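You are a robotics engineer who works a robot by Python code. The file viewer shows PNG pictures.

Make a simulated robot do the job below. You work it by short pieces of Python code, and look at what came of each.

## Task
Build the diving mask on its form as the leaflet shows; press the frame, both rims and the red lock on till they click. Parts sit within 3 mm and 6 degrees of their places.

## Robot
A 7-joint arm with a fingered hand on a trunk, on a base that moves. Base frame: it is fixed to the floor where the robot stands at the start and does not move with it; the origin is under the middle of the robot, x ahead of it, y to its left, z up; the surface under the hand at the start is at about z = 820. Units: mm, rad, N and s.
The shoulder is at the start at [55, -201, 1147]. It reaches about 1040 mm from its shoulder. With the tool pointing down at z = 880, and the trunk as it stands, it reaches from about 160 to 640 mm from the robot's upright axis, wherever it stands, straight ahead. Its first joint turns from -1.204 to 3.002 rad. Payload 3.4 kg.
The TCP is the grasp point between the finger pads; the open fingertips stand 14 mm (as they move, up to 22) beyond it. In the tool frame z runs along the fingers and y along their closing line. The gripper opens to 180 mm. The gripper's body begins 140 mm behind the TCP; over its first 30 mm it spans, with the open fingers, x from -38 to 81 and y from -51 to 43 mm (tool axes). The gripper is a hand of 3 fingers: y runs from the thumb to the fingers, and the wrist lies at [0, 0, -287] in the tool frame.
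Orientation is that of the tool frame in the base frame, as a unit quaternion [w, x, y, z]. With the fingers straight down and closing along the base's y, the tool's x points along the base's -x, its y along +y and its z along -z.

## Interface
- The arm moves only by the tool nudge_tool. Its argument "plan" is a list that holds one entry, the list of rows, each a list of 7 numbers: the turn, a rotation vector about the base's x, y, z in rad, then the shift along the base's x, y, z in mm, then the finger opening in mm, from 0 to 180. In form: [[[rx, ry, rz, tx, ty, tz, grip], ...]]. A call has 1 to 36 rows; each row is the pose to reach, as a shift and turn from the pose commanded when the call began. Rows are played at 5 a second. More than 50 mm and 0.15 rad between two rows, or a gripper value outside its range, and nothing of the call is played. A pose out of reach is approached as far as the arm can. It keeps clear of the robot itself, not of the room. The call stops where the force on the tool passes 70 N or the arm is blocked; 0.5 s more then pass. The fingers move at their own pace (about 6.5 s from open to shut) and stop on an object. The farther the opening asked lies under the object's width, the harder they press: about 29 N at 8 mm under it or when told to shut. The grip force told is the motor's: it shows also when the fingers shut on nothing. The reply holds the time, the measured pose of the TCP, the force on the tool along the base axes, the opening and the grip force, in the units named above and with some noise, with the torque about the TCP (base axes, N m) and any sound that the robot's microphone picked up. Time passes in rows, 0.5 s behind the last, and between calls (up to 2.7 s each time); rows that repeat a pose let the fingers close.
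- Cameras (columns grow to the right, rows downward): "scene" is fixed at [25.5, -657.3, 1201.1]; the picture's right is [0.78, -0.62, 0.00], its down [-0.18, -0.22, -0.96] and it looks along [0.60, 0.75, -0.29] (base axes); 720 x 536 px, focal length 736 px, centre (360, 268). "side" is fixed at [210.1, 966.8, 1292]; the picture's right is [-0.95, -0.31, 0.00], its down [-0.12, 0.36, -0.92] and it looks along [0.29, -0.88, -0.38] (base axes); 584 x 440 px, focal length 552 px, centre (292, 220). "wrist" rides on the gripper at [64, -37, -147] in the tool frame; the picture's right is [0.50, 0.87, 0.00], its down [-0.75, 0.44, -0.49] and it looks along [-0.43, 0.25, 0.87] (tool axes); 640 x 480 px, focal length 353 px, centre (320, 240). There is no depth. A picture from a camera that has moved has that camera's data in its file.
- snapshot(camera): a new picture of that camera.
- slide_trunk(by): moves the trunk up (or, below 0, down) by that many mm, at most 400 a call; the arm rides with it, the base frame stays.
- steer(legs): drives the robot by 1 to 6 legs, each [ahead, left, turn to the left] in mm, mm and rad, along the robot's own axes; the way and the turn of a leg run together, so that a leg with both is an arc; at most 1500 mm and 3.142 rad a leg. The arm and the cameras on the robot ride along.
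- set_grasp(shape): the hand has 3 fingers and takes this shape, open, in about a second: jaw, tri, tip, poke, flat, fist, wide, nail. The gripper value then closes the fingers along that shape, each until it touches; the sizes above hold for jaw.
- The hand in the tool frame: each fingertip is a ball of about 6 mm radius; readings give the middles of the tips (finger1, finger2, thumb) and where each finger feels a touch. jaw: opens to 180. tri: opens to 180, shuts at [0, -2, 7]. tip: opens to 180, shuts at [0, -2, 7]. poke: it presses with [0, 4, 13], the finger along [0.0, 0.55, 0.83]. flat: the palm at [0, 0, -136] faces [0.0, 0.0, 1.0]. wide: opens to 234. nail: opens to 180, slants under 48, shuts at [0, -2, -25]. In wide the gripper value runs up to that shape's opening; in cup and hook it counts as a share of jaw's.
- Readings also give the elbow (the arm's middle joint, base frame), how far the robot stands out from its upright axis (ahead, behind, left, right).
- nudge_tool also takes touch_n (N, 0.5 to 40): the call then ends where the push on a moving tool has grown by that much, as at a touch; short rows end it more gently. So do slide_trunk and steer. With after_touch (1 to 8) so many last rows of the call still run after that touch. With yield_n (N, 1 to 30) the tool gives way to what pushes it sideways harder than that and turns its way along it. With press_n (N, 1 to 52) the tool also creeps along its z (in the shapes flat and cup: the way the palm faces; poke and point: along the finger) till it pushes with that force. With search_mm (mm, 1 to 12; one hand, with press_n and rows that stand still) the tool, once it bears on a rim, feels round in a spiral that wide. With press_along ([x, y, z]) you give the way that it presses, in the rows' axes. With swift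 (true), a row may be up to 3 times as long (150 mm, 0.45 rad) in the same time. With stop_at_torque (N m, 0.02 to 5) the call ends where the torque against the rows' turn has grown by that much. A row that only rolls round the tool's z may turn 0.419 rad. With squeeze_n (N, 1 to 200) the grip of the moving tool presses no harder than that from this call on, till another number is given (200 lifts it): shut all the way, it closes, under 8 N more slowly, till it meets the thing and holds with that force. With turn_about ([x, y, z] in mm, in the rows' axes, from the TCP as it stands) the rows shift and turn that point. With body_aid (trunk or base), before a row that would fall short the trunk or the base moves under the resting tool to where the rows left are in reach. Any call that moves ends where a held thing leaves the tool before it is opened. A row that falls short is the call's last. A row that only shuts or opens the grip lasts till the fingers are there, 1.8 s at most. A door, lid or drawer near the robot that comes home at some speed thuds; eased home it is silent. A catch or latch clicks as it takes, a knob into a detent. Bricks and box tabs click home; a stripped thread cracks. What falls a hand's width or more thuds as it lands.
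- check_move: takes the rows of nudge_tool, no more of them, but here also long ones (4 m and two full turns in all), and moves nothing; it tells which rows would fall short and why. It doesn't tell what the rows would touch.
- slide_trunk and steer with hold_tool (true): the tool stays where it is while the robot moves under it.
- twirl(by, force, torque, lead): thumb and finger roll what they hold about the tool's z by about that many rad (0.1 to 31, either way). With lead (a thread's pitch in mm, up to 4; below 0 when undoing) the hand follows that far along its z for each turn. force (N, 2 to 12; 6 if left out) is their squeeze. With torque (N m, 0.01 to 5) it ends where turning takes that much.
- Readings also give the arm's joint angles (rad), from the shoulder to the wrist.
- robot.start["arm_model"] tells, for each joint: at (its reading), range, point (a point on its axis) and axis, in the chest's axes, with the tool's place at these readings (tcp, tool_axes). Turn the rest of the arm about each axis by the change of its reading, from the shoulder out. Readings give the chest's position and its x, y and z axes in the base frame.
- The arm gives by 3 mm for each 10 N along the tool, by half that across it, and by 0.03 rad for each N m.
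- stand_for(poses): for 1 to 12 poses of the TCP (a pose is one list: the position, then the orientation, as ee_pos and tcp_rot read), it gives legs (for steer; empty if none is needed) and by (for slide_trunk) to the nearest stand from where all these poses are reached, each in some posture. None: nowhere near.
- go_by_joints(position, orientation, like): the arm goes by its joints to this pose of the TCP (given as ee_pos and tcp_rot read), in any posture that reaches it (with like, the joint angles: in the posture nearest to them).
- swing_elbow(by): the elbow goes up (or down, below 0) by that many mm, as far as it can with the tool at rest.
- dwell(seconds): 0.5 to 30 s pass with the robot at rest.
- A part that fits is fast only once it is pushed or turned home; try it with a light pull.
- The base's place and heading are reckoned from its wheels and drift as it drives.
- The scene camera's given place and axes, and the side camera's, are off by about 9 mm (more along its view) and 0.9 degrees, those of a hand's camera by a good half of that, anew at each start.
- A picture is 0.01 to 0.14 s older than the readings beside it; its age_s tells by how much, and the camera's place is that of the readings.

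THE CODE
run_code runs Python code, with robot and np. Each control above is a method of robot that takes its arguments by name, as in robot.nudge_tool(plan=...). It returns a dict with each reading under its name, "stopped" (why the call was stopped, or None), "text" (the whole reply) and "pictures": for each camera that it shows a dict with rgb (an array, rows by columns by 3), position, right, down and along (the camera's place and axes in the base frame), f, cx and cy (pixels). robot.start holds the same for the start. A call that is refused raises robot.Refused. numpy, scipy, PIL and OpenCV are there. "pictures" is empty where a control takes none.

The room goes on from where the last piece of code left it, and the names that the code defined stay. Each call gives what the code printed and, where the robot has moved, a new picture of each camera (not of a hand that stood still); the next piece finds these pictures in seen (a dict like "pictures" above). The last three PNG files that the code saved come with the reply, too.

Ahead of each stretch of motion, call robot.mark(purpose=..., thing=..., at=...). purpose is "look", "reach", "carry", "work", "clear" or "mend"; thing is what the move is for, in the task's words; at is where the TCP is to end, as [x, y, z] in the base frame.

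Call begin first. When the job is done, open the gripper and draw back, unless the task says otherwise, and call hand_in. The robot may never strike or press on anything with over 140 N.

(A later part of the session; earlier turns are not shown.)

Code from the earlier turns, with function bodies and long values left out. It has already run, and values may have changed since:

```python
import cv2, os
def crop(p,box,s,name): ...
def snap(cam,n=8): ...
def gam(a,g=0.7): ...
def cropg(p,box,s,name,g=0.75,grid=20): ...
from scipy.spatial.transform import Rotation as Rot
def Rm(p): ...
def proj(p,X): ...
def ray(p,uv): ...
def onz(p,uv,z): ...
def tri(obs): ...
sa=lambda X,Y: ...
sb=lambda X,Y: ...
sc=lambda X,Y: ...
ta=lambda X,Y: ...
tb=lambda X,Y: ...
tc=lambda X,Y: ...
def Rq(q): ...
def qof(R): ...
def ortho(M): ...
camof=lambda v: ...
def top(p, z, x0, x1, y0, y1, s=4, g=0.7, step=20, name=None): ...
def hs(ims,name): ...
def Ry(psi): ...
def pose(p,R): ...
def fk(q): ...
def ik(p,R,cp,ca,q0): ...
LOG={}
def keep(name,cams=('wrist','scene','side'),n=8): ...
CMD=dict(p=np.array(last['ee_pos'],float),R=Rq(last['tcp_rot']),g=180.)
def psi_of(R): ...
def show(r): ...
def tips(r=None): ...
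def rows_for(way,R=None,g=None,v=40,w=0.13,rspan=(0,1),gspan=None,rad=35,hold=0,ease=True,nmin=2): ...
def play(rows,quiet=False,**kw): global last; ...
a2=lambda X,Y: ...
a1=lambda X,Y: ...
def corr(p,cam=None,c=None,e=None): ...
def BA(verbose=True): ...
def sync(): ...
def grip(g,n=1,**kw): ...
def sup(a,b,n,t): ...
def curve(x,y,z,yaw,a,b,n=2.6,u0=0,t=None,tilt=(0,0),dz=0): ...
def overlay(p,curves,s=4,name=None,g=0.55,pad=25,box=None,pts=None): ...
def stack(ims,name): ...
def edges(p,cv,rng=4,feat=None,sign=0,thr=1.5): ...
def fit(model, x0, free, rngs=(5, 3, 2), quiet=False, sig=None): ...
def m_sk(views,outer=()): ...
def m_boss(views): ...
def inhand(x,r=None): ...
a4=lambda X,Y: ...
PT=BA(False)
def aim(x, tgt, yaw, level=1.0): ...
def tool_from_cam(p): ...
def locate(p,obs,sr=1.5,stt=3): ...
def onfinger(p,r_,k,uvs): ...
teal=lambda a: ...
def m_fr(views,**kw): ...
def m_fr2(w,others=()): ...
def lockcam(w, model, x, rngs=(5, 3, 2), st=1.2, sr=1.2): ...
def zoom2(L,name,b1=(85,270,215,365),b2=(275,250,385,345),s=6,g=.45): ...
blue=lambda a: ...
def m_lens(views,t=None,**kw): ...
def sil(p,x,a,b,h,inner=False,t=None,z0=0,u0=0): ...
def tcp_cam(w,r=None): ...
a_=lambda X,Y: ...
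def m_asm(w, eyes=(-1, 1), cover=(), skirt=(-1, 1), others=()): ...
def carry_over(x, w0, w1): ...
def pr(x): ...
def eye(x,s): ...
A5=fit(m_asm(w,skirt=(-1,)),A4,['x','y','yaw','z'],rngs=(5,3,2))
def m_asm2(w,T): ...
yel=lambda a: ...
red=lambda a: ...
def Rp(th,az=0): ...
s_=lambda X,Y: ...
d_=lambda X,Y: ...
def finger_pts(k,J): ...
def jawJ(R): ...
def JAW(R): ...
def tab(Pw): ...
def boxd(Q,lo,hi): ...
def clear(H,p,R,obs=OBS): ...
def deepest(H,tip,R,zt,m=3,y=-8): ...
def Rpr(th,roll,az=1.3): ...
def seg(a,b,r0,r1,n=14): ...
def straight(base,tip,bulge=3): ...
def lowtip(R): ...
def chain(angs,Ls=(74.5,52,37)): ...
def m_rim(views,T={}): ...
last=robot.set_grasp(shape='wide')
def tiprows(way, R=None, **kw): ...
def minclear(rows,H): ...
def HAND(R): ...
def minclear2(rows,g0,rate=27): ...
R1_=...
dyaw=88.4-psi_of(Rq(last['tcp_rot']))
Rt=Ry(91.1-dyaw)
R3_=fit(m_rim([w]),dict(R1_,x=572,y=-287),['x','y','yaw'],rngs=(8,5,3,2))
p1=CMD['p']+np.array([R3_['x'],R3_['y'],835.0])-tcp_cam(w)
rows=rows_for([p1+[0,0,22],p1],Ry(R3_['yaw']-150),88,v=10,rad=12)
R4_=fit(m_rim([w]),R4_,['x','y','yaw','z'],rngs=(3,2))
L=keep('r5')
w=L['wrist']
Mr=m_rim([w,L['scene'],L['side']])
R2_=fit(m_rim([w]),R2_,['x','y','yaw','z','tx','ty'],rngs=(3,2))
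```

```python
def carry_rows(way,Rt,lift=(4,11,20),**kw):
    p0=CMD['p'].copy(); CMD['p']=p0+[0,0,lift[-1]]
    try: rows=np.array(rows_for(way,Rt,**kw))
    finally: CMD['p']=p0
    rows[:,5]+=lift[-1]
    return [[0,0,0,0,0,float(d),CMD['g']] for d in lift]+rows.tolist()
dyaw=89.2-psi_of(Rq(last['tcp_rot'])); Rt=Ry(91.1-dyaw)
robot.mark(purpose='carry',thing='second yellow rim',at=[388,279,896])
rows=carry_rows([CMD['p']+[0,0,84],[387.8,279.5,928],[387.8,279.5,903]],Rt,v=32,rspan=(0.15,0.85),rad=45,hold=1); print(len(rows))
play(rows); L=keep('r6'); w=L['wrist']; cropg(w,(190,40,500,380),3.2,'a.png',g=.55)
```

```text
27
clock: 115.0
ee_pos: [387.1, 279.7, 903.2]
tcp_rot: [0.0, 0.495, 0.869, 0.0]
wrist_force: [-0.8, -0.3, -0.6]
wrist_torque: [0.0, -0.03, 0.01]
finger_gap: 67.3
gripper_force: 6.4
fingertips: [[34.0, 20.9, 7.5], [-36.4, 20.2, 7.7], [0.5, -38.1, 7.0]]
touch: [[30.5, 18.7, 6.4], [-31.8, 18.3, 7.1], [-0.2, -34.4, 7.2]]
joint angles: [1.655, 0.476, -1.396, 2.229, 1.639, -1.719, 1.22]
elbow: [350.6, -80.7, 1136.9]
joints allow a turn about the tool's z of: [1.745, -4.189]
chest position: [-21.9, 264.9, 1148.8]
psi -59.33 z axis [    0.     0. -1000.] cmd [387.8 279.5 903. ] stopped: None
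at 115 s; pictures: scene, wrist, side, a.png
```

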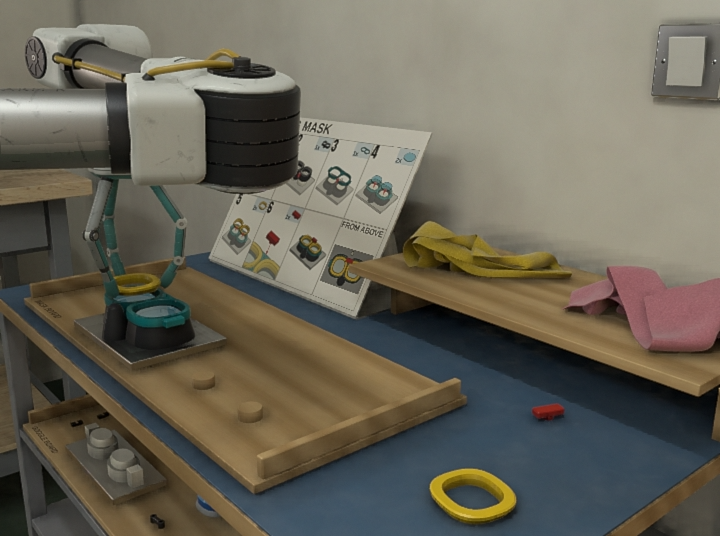

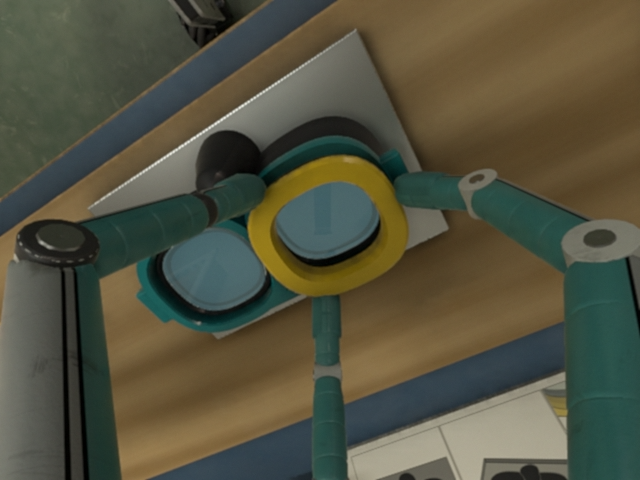

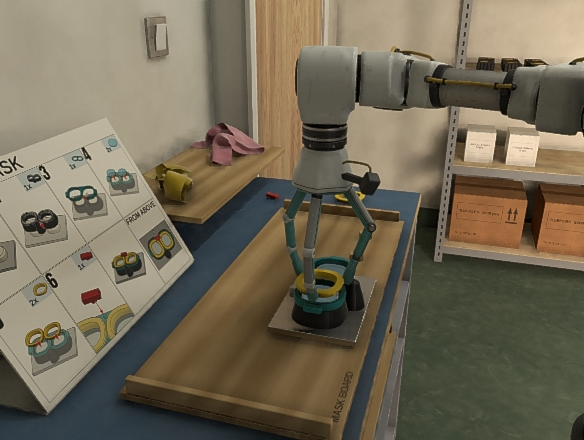

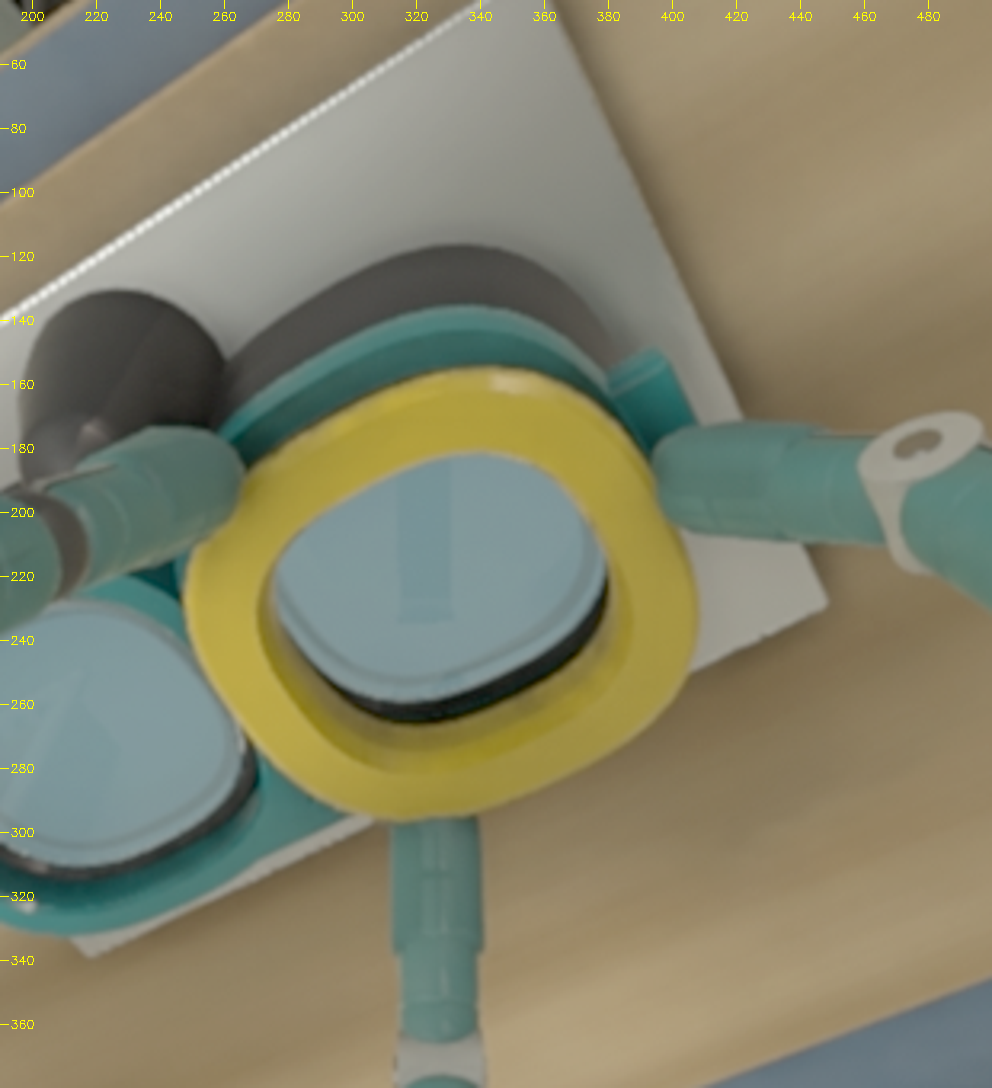

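```python
def m_frout(views,T):
    return lambda x:[(p,sil(p,x,x['A'],x['B'],x['h'],t=np.arange(*t,4.),u0=s*x['d']),dict(feat=teal,sign=-1,thr=4)) for p in views for s,ts in T.items() for t in ts]
TT={1:[(20,125),(-125,-19)],-1:[(55,161),(200,306)]}
clean=LOG['d9']
AF=fit(m_frout([LOG['d9']['side'],LOG['p1']['scene'],LOG['r3']['scene']],TT),dict(A5,z=882.5,h=10,d=37.1,y=241),['x','y','z','yaw','A','B'],rngs=(3,2,2)); print('fixed',eye(AF,1),eye(AF,-1))
Ma=m_frout([w],{1:[(20,125)],-1:[(130,161),(200,306)]})
A8=fit(Ma,dict(A5,z=882,h=10,d=37.2,y=241),['x','y','yaw'],rngs=(6,3)); A8=fit(Ma,A8,['x','y','yaw','z'],rngs=(3,2)); print('wrist',eye(A8,1))
R6=carry_over(R2_,LOG['r5']['wrist'],w); pr(R6)
R6=fit(m_rim([w]),R6,['x','y','yaw','z','tx','ty'],rngs=(3,2))
R6f=fit(m_rim([L['scene'],L['side']]),dict(R6,A=36,B=34.2,a=24.6,b=22.6,h=6),['x','y','yaw','z'],rngs=(3,2))
stack([overlay(w,[c for q,c,k in Ma(A8)+m_rim([w])(R6)],2.5,pad=10,g=.6)]+[overlay(L[c],[cv for q,cv,k in m_rim([L[c]])(R6f)+m_frout([L[c]],TT)(AF)],5,pad=8) for c in ('scene','side')],'a.png')
```

```text
{'x': 390.22, 'y': 242.7, 'z': 880.87, 'yaw': 90.11, 'a': 32.71, 'b': 30.69, 'A': 39.51, 'B': 36.83, 'd': 37.1, 'h': 10.0, 'dz': 12.49, 'sa': 25.19, 'sb': 23.39} n 234 med 0.48
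fixed [390.14 279.8 ] [390.29 205.6 ]
{'x': 389.9, 'y': 239.46, 'z': 882.0, 'yaw': 91.63, 'a': 32.71, 'b': 30.69, 'A': 38.59, 'B': 36.54, 'd': 37.2, 'h': 10.0, 'dz': 12.49, 'sa': 25.19, 'sb': 23.39} n 59 med 0.18
{'x': 390.08, 'y': 239.26, 'z': 881.49, 'yaw': 91.81, 'a': 32.71, 'b': 30.69, 'A': 38.59, 'B': 36.54, 'd': 37.2, 'h': 10.0, 'dz': 12.49, 'sa': 25.19, 'sb': 23.39} n 59 med 0.23
wrist [388.91 276.44]
{'x': 390.27, 'y': 278.12, 'z': 900.49, 'yaw': 90.79, 'tx': -0.53, 'ty': -0.46}
{'x': 389.88, 'y': 278.2, 'z': 898.82, 'yaw': 88.58, 'A': 36.42, 'B': 34.23, 'a': 24.82, 'b': 22.99, 'h': 4.0, 'z0': 1.5, 'H': 12.0, 'tx': -2.9, 'ty': -0.51} n 161 med 0.3
{'x': 390.89, 'y': 277.89, 'z': 900.06, 'yaw': 72.68, 'A': 36.0, 'B': 34.2, 'a': 24.6, 'b': 22.6, 'h': 6.0, 'z0': 1.5, 'H': 12.0, 'tx': -2.9, 'ty': -0.51} n 216 med 0.62
at 115 s; pictures: a.png
```

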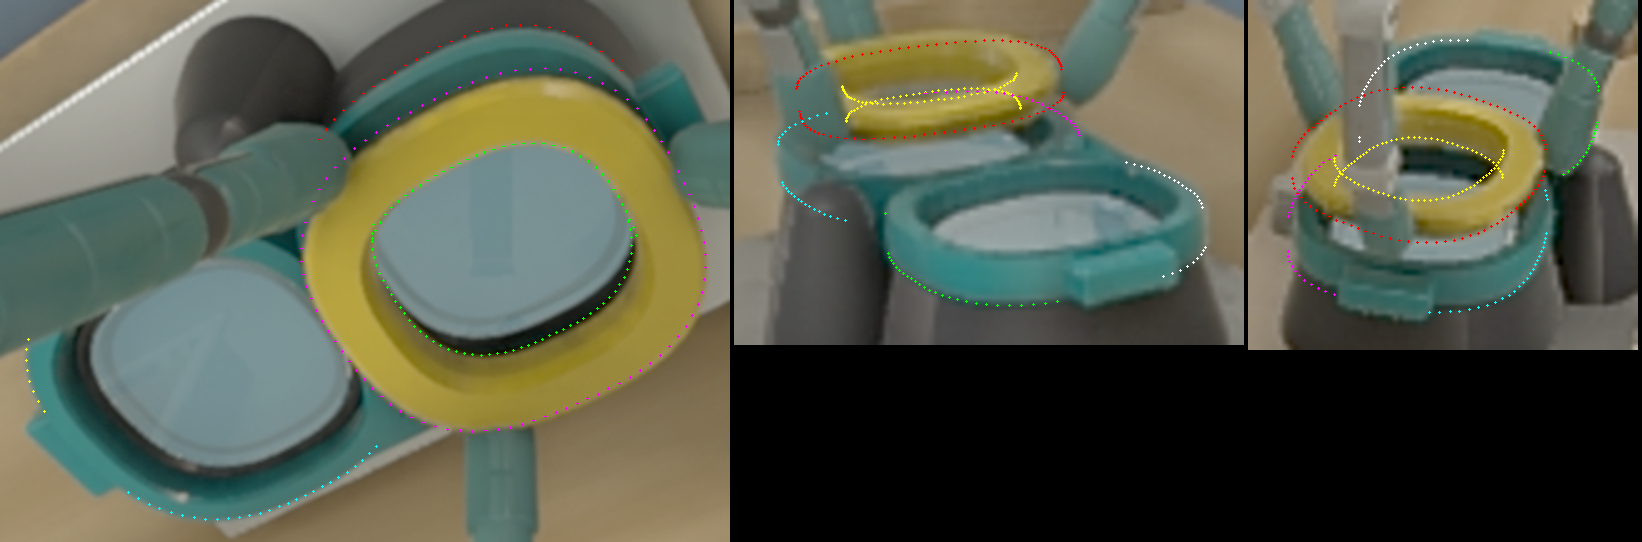

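```python
yel=lambda a:(a[...,0]+a[...,1])/2-a[...,2]
def m_rim(views,T={}):
    def f(x):
        L=[]
        for i,p in enumerate(views):
            t=T.get(i)
            L+=[(p,sil(p,x,x['A'],x['B'],x['h'],z0=-x['z0'],t=t),dict(feat=yel,sign=-1,thr=6)),(p,sil(p,x,x['a'],x['b'],x['H']-x['zi'],z0=-x['zi'],inner=True,t=t),dict(feat=yel,sign=1,thr=6))]
        return L
    return f
w1=LOG['r1']['wrist']
RS=fit(m_rim([w1]),dict(R1_,z=831.5,h=2.5,z0=1,H=11,zi=1.5),['x','y','yaw','A','B','a','b','zi'],rngs=(3,2,2))
R5=fit(m_rim([LOG['r5']['wrist']]),dict(RS,x=572,y=-286.3,tx=0,ty=0),['x','y','yaw','z','tx','ty'],rngs=(4,3,2))
R6=carry_over(R5,LOG['r5']['wrist'],w); pr(R6)
R6=fit(m_rim([w]),R6,['x','y','yaw','z','tx','ty'],rngs=(3,2))
R6f=fit(m_rim([L['scene'],L['side']]),dict(R6,h=5,z0=0.5),['x','y','z'],rngs=(3,2))
def corners(w,keys):
    g=cv2.GaussianBlur(w['rgb'][...,2].astype(np.float32),(0,0),.7); out={}
    for k in keys:
        u=proj(corr(w),PT[k]); out[k]=u
    return out
def m_plate(w,sides):
    P4=[PT[k] for k in ('pl_nr','pl_fr','pl_fl','pl_nl')]; c=np.mean(P4,0)
    def f(x):
        R=Rot.from_euler('z',x['yaw']-90,degrees=True); Q=R.apply([[-x['B'],-x['A'],0],[x['B'],-x['A'],0],[x['B'],x['A'],0],[-x['B'],x['A'],0]])+[x['x'],x['y'],x['z']]
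        return [(w,Q[i]+(Q[(i+1)%4]-Q[i])*np.linspace(a,b,20)[:,None],dict(feat=lambda a:a[...,2]-a[...,0],sign=-1,thr=2)) for i,a,b in sides]
    return f
Mp=m_plate(w,[(3,0.02,.4),(3,.7,.9),(2,.55,.98),(2,.02,.15),(1,.9,.98),(1,.02,.3)])
PL=fit(Mp,dict(x=388.7,y=240.7,z=842.7,yaw=91.25,A=95,B=64.7),['x','y','yaw','A','B'],rngs=(6,3,2))
print(tcp_cam(w))
lb=lambda a:a[...,2]
Ml=lambda x:[(w,curve(x['x'],x['y'],x['z'],x['yaw'],27.9,26,2.6,s*37.2,t=np.arange(*t,4.)),dict(feat=lb,sign=-1,thr=6)) for s,t in [(1,(200,330)),(-1,(150,340))]]
LL=fit(Ml,dict(x=389.5,y=240.5,z=875.3,yaw=91.2),['x','y','yaw'],rngs=(5,3,2))
stack([overlay(w,[c for q,c,k in Mp(PL)+Ml(LL)+m_rim([w])(R6)],2.6,pad=10,g=.6)]+[overlay(L[c],[cv for q,cv,k in m_rim([L[c]])(R6f)],5,pad=8) for c in ('scene','side')],'a.png')
```

```text
{'x': 573.54, 'y': -287.62, 'z': 831.5, 'yaw': 88.09, 'A': 35.87, 'B': 33.72, 'a': 25.01, 'b': 23.11, 'h': 2.5, 'z0': 1.0, 'H': 11.0, 'zi': 3.25} n 177 med 0.2
{'x': 571.95, 'y': -286.32, 'z': 831.77, 'yaw': 88.82, 'A': 35.87, 'B': 33.72, 'a': 25.01, 'b': 23.11, 'h': 2.5, 'z0': 1.0, 'H': 11.0, 'zi': 3.25, 'tx': -0.02, 'ty': 0.4} n 169 med 0.22
{'x': 390.13, 'y': 278.13, 'z': 900.15, 'yaw': 90.63, 'tx': 0.08, 'ty': 0.44}
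{'x': 390.05, 'y': 278.1, 'z': 899.81, 'yaw': 90.08, 'A': 35.87, 'B': 33.72, 'a': 25.01, 'b': 23.11, 'h': 2.5, 'z0': 1.0, 'H': 11.0, 'zi': 3.25, 'tx': -0.25, 'ty': 0.64} n 170 med 0.26
{'x': 389.27, 'y': 281.81, 'z': 901.26, 'yaw': 90.08, 'A': 35.87, 'B': 33.72, 'a': 25.01, 'b': 23.11, 'h': 5.0, 'z0': 0.5, 'H': 11.0, 'zi': 3.25, 'tx': -0.25, 'ty': 0.64} n 242 med 0.49
{'x': 356.65, 'y': 618.4, 'z': 842.7, 'yaw': 111.99, 'A': -305.26, 'B': 0.15} n 35 med 0.19
[388.75 277.92 902.4 ]
{'x': 390.51, 'y': 239.38, 'z': 875.3, 'yaw': 91.31} n 79 med 0.05
at 115 s; pictures: a.png
```

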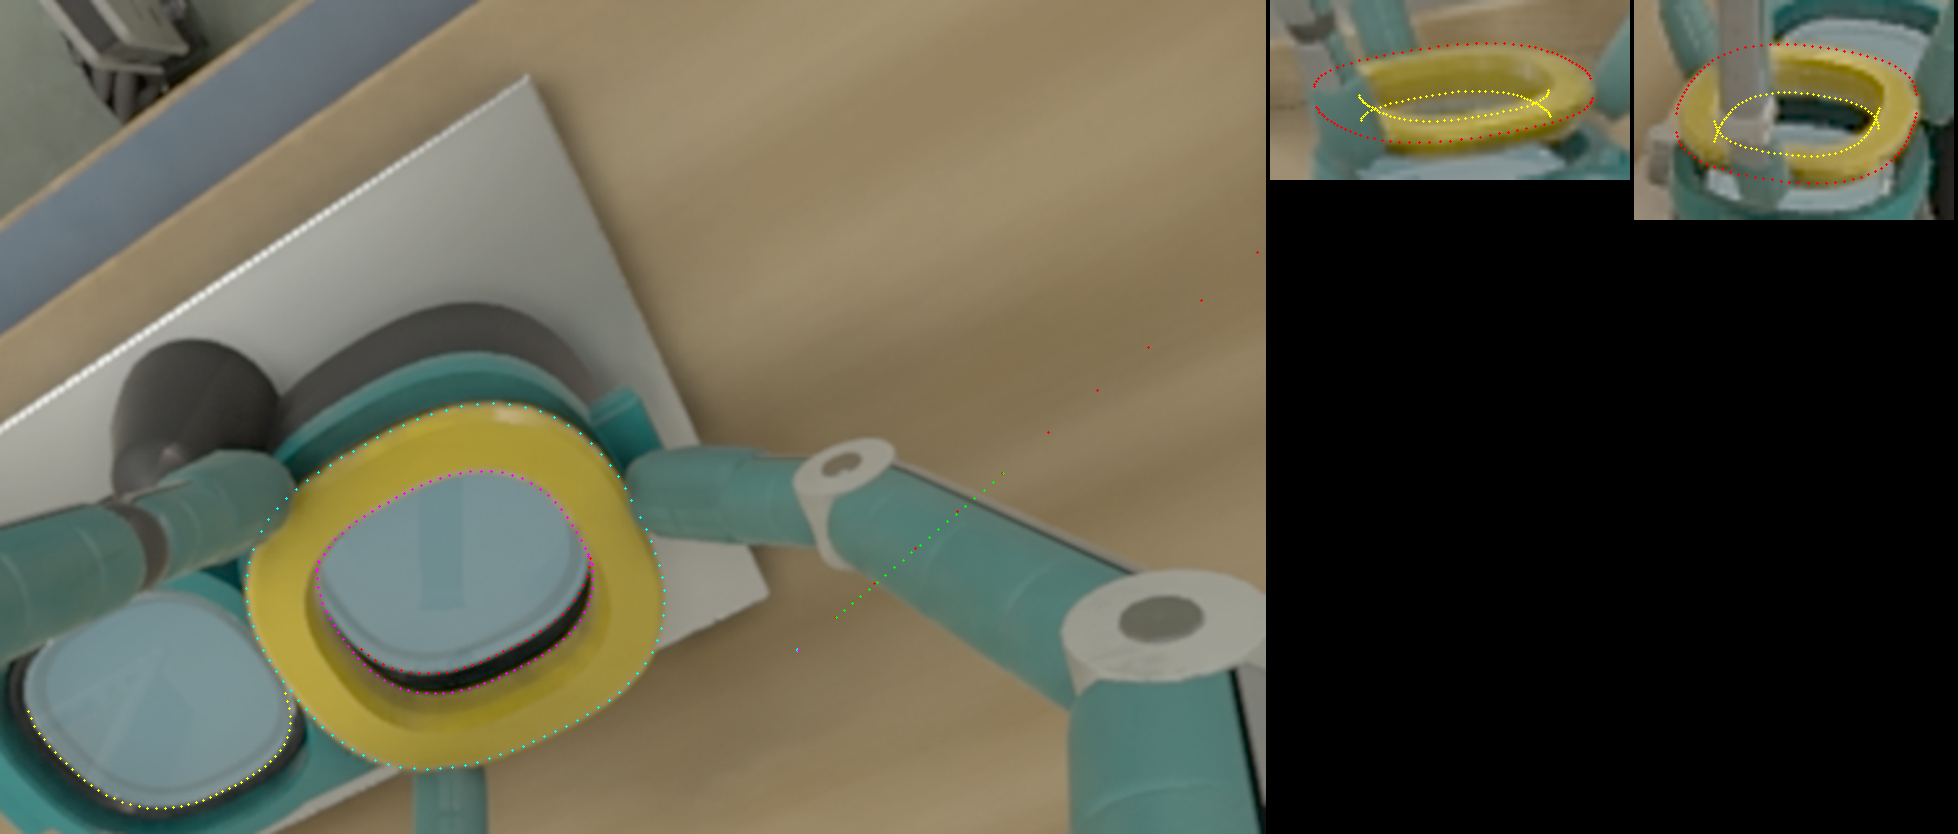

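```python
play([[0,0,0.008,-0.2,-1.2,-3,56],[0,0,0.016,-0.3,-1.8,-6,56],[0,0,0.016,-0.3,-1.8,-7.5,56]],quiet=True); print(last['ee_pos'],last['wrist_force'],last.get('touch'),[l for l in last['text'].split('\n') if 'heard' in l])
L=keep('r7'); w=L['wrist']
R7=fit(m_rim([w]),carry_over(R6,LOG['r6']['wrist'],w),['x','y','yaw','z','tx','ty'],rngs=(3,2))
def m_ll(w,T): return lambda x:[(w,curve(x['x'],x['y'],x['z'],x['yaw'],27.9,26,2.6,s*37.2,t=np.arange(*t,4.)),dict(feat=lb,sign=-1,thr=6)) for s,t in T]
Ml=m_ll(w,[(1,(215,310)),(-1,(150,330))]); LL=fit(Ml,dict(LL,d=37.2),['x','y','yaw'],rngs=(5,3,2)); print(eye(LL,1))
Ma=m_frout([w],{1:[(20,125)],-1:[(130,161),(200,306)]}); A9=fit(Ma,A8,['x','y','yaw'],rngs=(5,3,2)); print(eye(A9,1))
stack([overlay(w,[c for q,c,k in Ml(LL)+Ma(A9)+m_rim([w])(R7)],2.6,pad=10,g=.6)],'a.png'); zoom2(L,'b.png',b1=(85,260,215,355),g=.6)
```

```text
[387.1, 277.8, 896.9] [-0.9, -0.2, 1.7] [[31.5, 19.1, 7.0], [-32.8, 18.1, 8.9], [0.3, -34.8, 6.9]] []
{'x': 389.27, 'y': 275.78, 'z': 894.83, 'yaw': 91.52, 'A': 35.87, 'B': 33.72, 'a': 25.01, 'b': 23.11, 'h': 2.5, 'z0': 1.0, 'H': 11.0, 'zi': 3.25, 'tx': -0.14, 'ty': 0.75} n 170 med 0.24
{'x': 390.77, 'y': 238.22, 'z': 875.3, 'yaw': 91.42, 'd': 37.2} n 69 med 0.01
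[389.85 275.41]
{'x': 390.26, 'y': 237.73, 'z': 881.49, 'yaw': 92.37, 'a': 32.71, 'b': 30.69, 'A': 38.59, 'B': 36.54, 'd': 37.2, 'h': 10.0, 'dz': 12.49, 'sa': 25.19, 'sb': 23.39} n 57 med 0.25
[388.73 274.9 ]
at 116 s; pictures: scene, wrist, side, a.png, b.png
```

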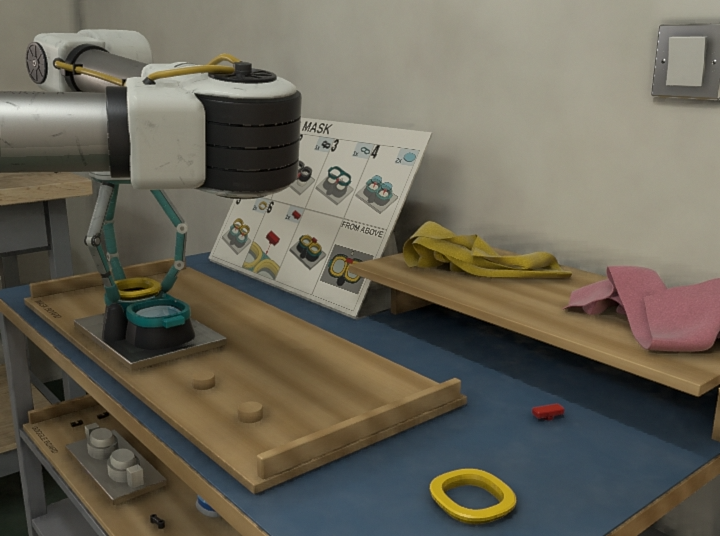

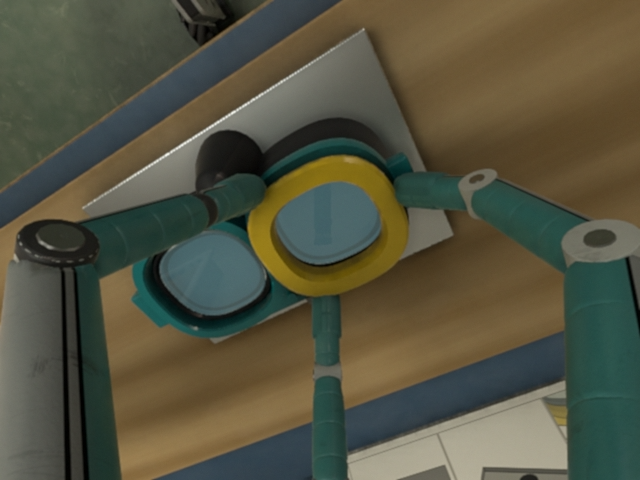

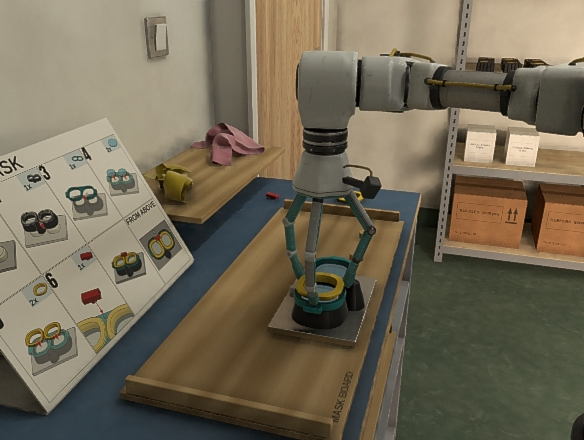

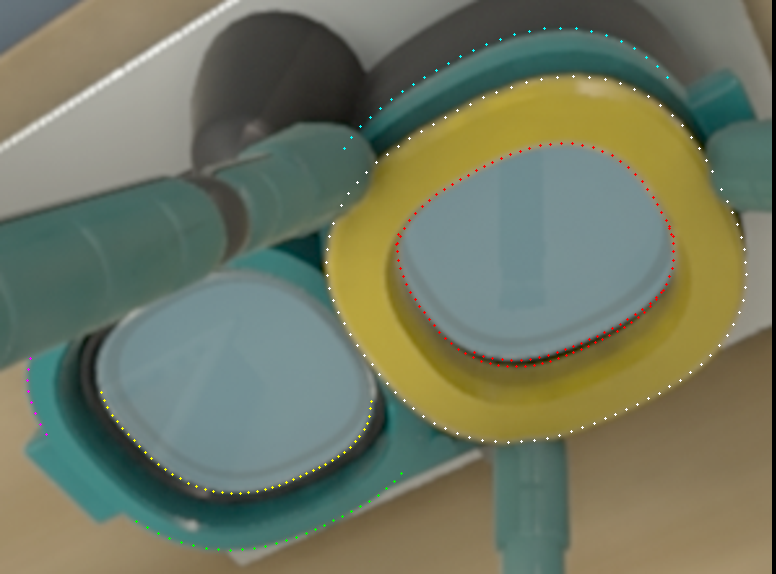

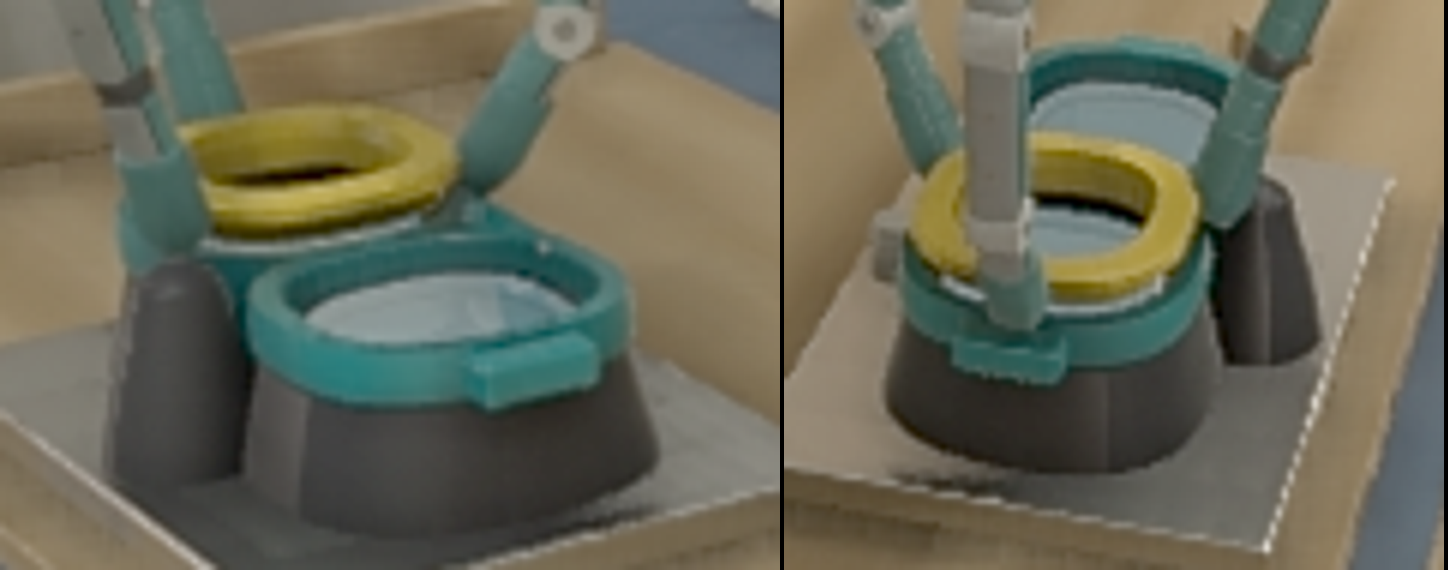

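```python
play([[0,0,0,0,-0.3,0.6,78]]); L=keep('r8'); w=L['wrist']
R8=fit(m_rim([w]),dict(R7,z=887),['x','y','yaw','z'],rngs=(8,5,3)); R8=fit(m_rim([w]),R8,['x','y','yaw','z','tx','ty'],rngs=(3,2)); print(tcp_cam(w))
Ma=m_frout([w],{1:[(20,125)],-1:[(130,161),(200,306)]}); A9=fit(Ma,A8,['x','y','yaw'],rngs=(5,3,2)); print(eye(A9,1))
stack([overlay(w,[c for q,c,k in Ma(A9)+m_rim([w])(R8)],2.6,pad=10,g=.6)],'a.png'); zoom2(L,'b.png',b1=(85,260,215,355),g=.6)
```

```text
clock: 117.0
ee_pos: [388.0, 277.1, 895.4]
tcp_rot: [-0.001, 0.485, 0.874, 0.0]
wrist_force: [-0.8, 0.3, 0.1]
wrist_torque: [0.02, -0.03, -0.01]
finger_gap: 78.2
gripper_force: 0.0
fingertips: [[38.5, 22.9, 7.0], [-41.6, 24.3, 7.5], [-0.7, -44.3, 6.5]]
joint angles: [1.641, 0.483, -1.405, 2.236, 1.621, -1.712, 1.196]
elbow: [352.6, -81.6, 1132.4]
joints allow a turn about the tool's z of: [1.745, -4.189]
chest position: [-22.0, 264.8, 1148.7]
psi -58.05 z axis [   -2.     1. -1000.] cmd [387.5 277.4 896.1] stopped: None
{'x': 388.4, 'y': 277.26, 'z': 890.21, 'yaw': 91.36, 'A': 35.87, 'B': 33.72, 'a': 25.01, 'b': 23.11, 'h': 2.5, 'z0': 1.0, 'H': 11.0, 'zi': 3.25, 'tx': -0.14, 'ty': 0.75} n 175 med 0.23
{'x': 388.56, 'y': 277.17, 'z': 889.61, 'yaw': 91.06, 'A': 35.87, 'B': 33.72, 'a': 25.01, 'b': 23.11, 'h': 2.5, 'z0': 1.0, 'H': 11.0, 'zi': 3.25, 'tx': -0.46, 'ty': -0.41} n 176 med 0.24
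[387.4  276.11 895.85]
{'x': 389.63, 'y': 238.01, 'z': 881.49, 'yaw': 92.58, 'a': 32.71, 'b': 30.69, 'A': 38.59, 'B': 36.54, 'd': 37.2, 'h': 10.0, 'dz': 12.49, 'sa': 25.19, 'sb': 23.39} n 56 med 0.27
[387.96 275.17]
at 117 s; pictures: scene, wrist, side, a.png, b.png
```

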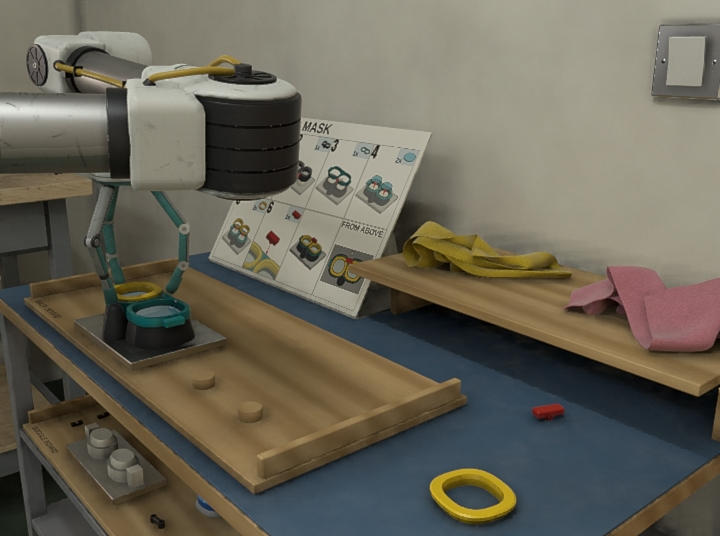

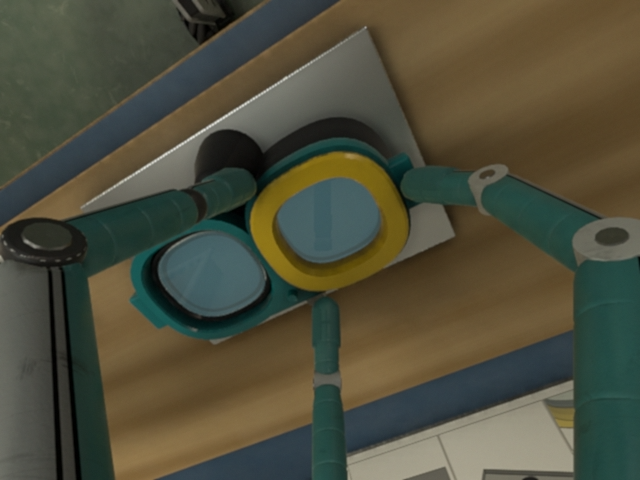

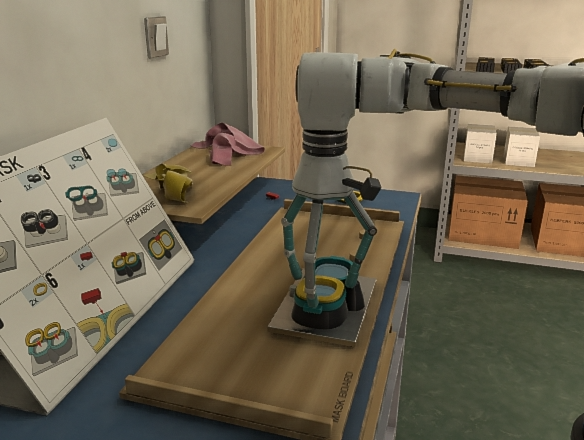

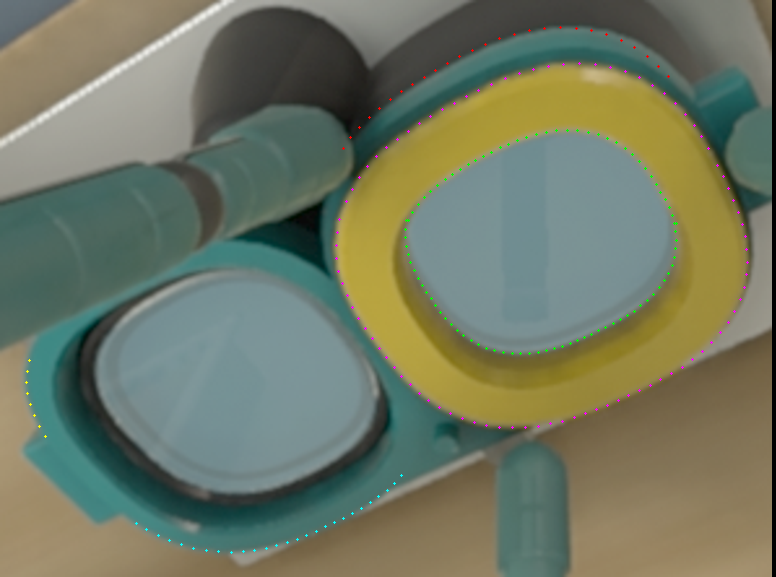

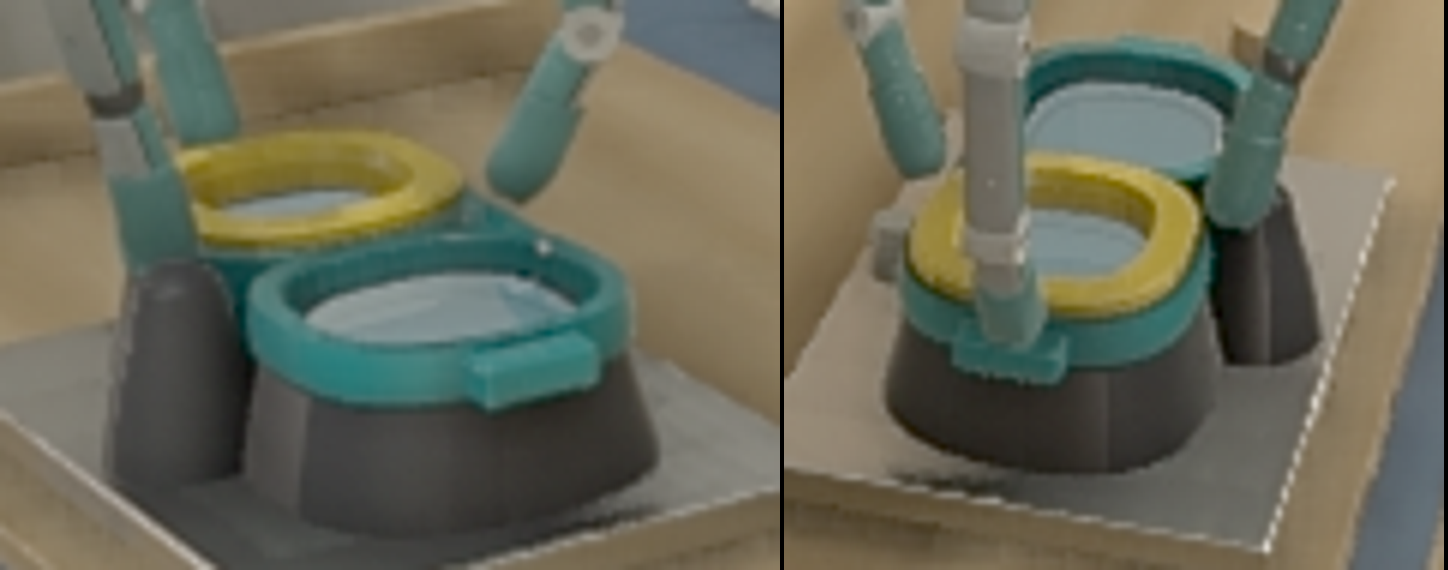

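```python
robot.mark(purpose='work',thing='second yellow rim: press till it clicks',at=[388,278,901])
play([[0,0,0,0.2,0.3,7,78],[0,0,0,0.5,0.8,13,78],[0,0,0,0.5,0.8,14,49],[0,0,0,0.5,0.8,14,49],[0,0,0,0.5,0.8,13.5,49],[0,0,0,0.5,0.8,12.5,49],[0,0,0,0.5,0.8,11,49]],quiet=True); print(last['ee_pos'],last['finger_gap'],last['wrist_force'],last.get('touch'))
if last['finger_gap']<52:
    r=grip(49,8,press_n=14); sync(); L=keep('r9'); w=L['wrist']
    R9=fit(m_rim([w]),dict(R8,z=888),['x','y','yaw','z'],rngs=(8,5,3)); R9=fit(m_rim([w]),R9,['x','y','yaw','z','tx','ty'],rngs=(3,2)); zoom2(L,'b.png',b1=(85,260,215,355),g=.6)
```

```text
[386.8, 278.6, 906.5] 49.0 [0.2, -0.9, -0.1] None
clock: 121.0
ee_pos: [385.9, 276.7, 901.2]
tcp_rot: [-0.002, 0.485, 0.875, -0.003]
wrist_force: [-2.7, -1.1, 15.1]
mean force: [-2.07, -1.11, 11.11]
wrist_torque: [-0.22, 0.28, 0.04]
finger_gap: 45.9
gripper_force: 0.0
fingertips: [[23.3, 12.8, 7.2], [-22.8, 13.9, 6.2], [0.3, -31.1, 7.7]]
touch: [[25.5, 10.3, 12.2], [-21.1, 17.9, 12.5], [-2.6, -33.7, 14.0]]
joint angles: [1.644, 0.48, -1.398, 2.224, 1.637, -1.723, 1.189]
elbow: [350.9, -84.7, 1136.6]
joints allow a turn about the tool's z of: [1.745, -4.189]
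chest position: [-24.0, 264.9, 1148.0]
heard: snap
psi -58.00 z axis [   -6.    -3. -1000.] cmd [388.  278.2 907.1] stopped: None
{'x': 389.23, 'y': 276.48, 'z': 887.79, 'yaw': 91.75, 'A': 35.87, 'B': 33.72, 'a': 25.01, 'b': 23.11, 'h': 2.5, 'z0': 1.0, 'H': 11.0, 'zi': 3.25, 'tx': -0.46, 'ty': -0.41} n 143 med 0.25
{'x': 389.38, 'y': 276.47, 'z': 887.33, 'yaw': 91.59, 'A': 35.87, 'B': 33.72, 'a': 25.01, 'b': 23.11, 'h': 2.5, 'z0': 1.0, 'H': 11.0, 'zi': 3.25, 'tx': -0.98, 'ty': -1.01} n 145 med 0.25
at 121 s; pictures: scene, wrist, side, b.png
```

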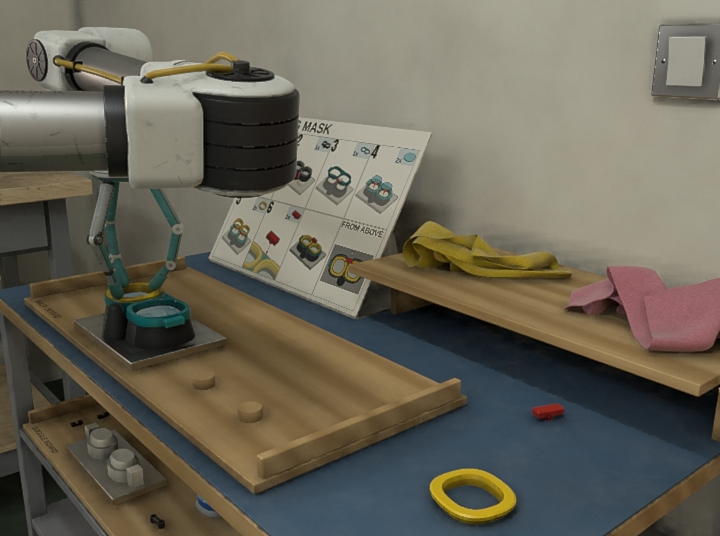

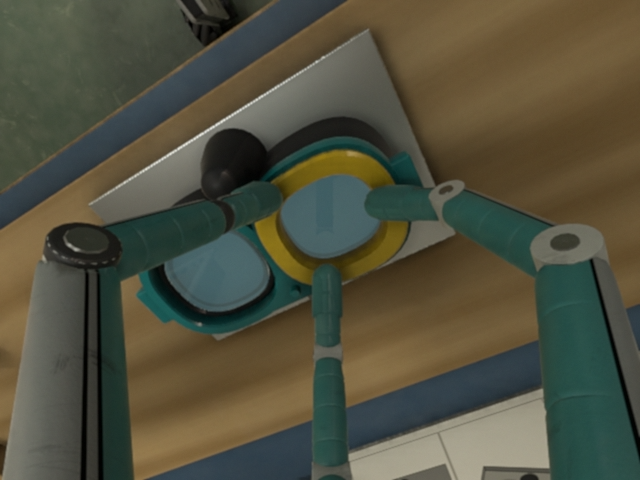

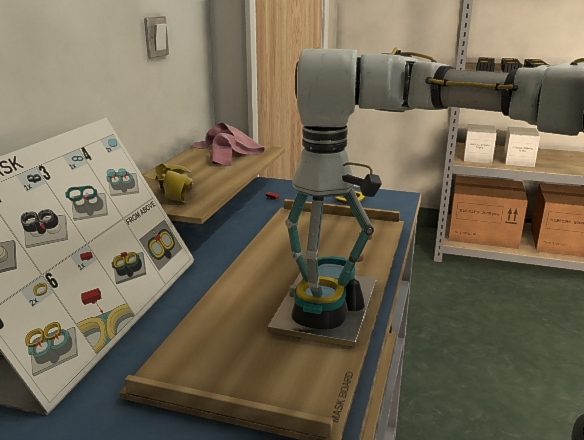

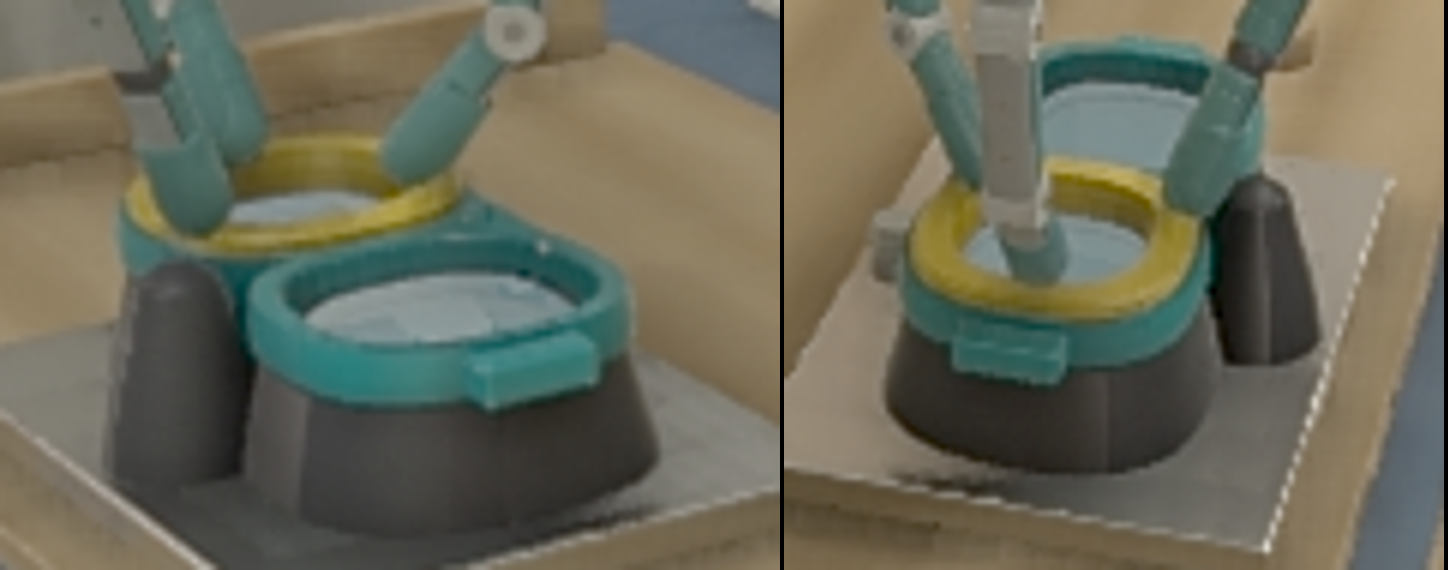

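```python
CMD['p']=np.array([388,278.2,894.]); CMD['R']=Ry(-58.3)
robot.mark(purpose='reach',thing='first yellow rim',at=[463,-276,835.5])
rows=rows_for([CMD['p']+[0,0,42],[463,-276,925],[463,-276,853]],Ry(-10),88,v=36,rspan=(0.08,0.85),gspan=(0.08,0.5),rad=40,hold=1); print(len(rows),robot.check_move(plan=[rows])['text'].split('\n')[0])
play(rows); L=keep('q1'); w=L['wrist']
Q1=fit(m_rim([w]),dict(RS,x=463.5,y=-277,yaw=80),['x','y','yaw'],rngs=(9,5,3,2)); Q1=fit(m_rim([w]),Q1,['x','y','yaw','z'],rngs=(2,2)); print(tcp_cam(w))
overlay(w,[c for p,c,k in m_rim([w])(Q1)],3,name='a.png',pad=40,g=.6);
```

```text
21 every row is in reach
clock: 125.5
ee_pos: [462.8, -277.2, 851.7]
tcp_rot: [0.001, 0.087, 0.996, 0.0]
wrist_force: [-0.3, 0.2, 0.6]
wrist_torque: [0.02, -0.01, 0.02]
finger_gap: 87.3
gripper_force: 0.0
fingertips: [[43.3, 24.8, 7.3], [-44.1, 24.8, 7.6], [-0.6, -49.6, 6.5]]
joint angles: [1.443, 1.395, -1.29, 1.768, 1.527, -1.614, -1.028]
elbow: [92.3, -307.7, 1127.5]
joints allow a turn about the tool's z of: [4.014, -1.92]
chest position: [-22.3, 261.1, 1148.3]
psi -9.98 z axis [    2.    -0. -1000.] cmd [ 463. -276.  853.] stopped: None
{'x': 464.0, 'y': -277.1, 'z': 831.5, 'yaw': 80.03, 'A': 35.87, 'B': 33.72, 'a': 25.01, 'b': 23.11, 'h': 2.5, 'z0': 1.0, 'H': 11.0, 'zi': 3.25} n 175 med 0.25
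{'x': 464.22, 'y': -276.99, 'z': 830.95, 'yaw': 79.85, 'A': 35.87, 'B': 33.72, 'a': 25.01, 'b': 23.11, 'h': 2.5, 'z0': 1.0, 'H': 11.0, 'zi': 3.25} n 175 med 0.02
[ 463.79 -278.1   852.64]
at 126 s; pictures: scene, wrist, side, a.png
```

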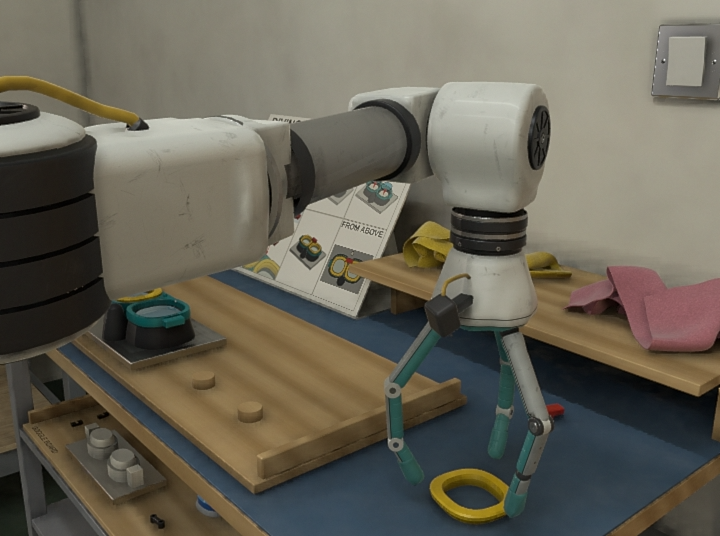

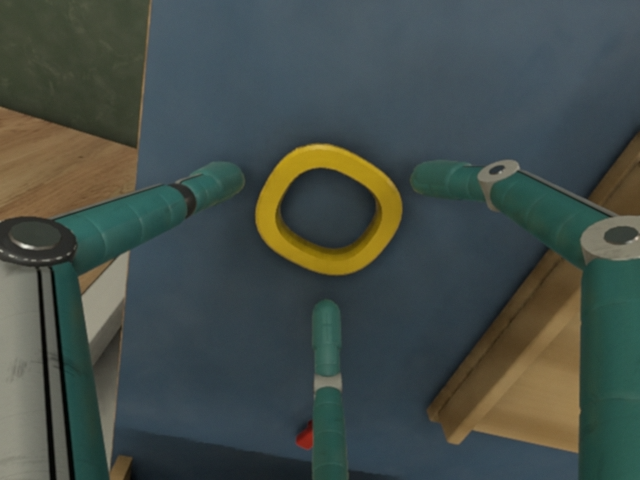

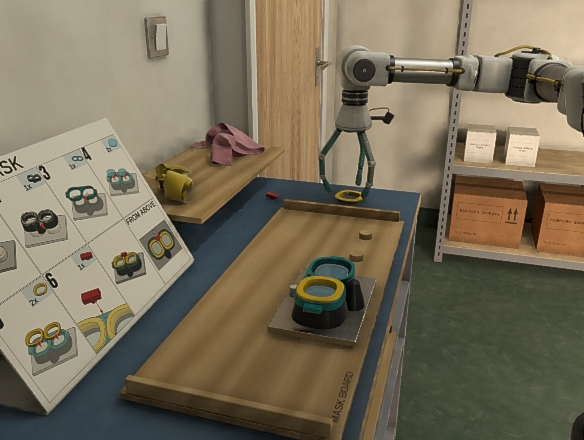

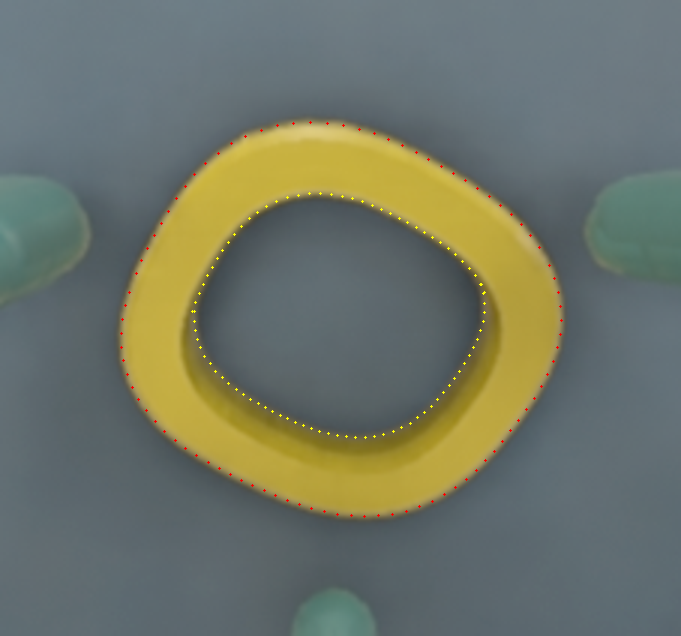

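```python
play(rows_for([CMD['p']+[0.5,1.0,-17.8]],None,v=8),quiet=True); print(last['ee_pos'],last['wrist_force'],last.get('touch'))
dz=1.2 if last['wrist_force'][2]>2 else 0
play([[0,0,0,0,0,dz,56]]*3,squeeze_n=6); L=keep('q2'); w=L['wrist']
Q2=fit(m_rim([w]),dict(Q1,tx=0,ty=0),['x','y','yaw'],rngs=(6,4,2)); Q2=fit(m_rim([w]),Q2,['x','y','yaw','z','tx','ty'],rngs=(3,2)); print(tcp_cam(w))
```

```text
[462.3, -277.3, 835.4] [0.2, -0.8, 0.0] None
clock: 128.0
ee_pos: [462.3, -277.3, 835.4]
tcp_rot: [0.001, 0.087, 0.996, -0.001]
wrist_force: [-0.7, 0.2, -0.1]
mean force: [0.06, -0.06, 0.12]
wrist_torque: [0.01, 0.07, 0.02]
finger_gap: 67.9
gripper_force: 6.0
fingertips: [[34.8, 19.6, 7.0], [-34.6, 19.3, 6.8], [-1.0, -39.2, 7.3]]
touch: [[32.4, 18.0, 7.4], [-31.1, 18.1, 6.8], [0.6, -35.6, 7.2]]
joint angles: [1.414, 1.395, -1.302, 1.77, 1.515, -1.574, -1.026]
elbow: [92.1, -307.3, 1127.6]
joints allow a turn about the tool's z of: [4.014, -1.92]
chest position: [-22.3, 261.0, 1148.3]
psi -9.98 z axis [    2.    -2. -1000.] cmd [ 463.5 -275.   835.2] stopped: None
{'x': 465.73, 'y': -275.87, 'z': 830.95, 'yaw': 80.1, 'A': 35.87, 'B': 33.72, 'a': 25.01, 'b': 23.11, 'h': 2.5, 'z0': 1.0, 'H': 11.0, 'zi': 3.25, 'tx': 0.0, 'ty': 0.0} n 166 med 0.71
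{'x': 464.88, 'y': -276.48, 'z': 833.36, 'yaw': 79.3, 'A': 35.87, 'B': 33.72, 'a': 25.01, 'b': 23.11, 'h': 2.5, 'z0': 1.0, 'H': 11.0, 'zi': 3.25, 'tx': -0.65, 'ty': 0.19} n 167 med 0.21
[ 464.27 -277.59  835.57]
at 128 s; pictures: scene, wrist, side
```

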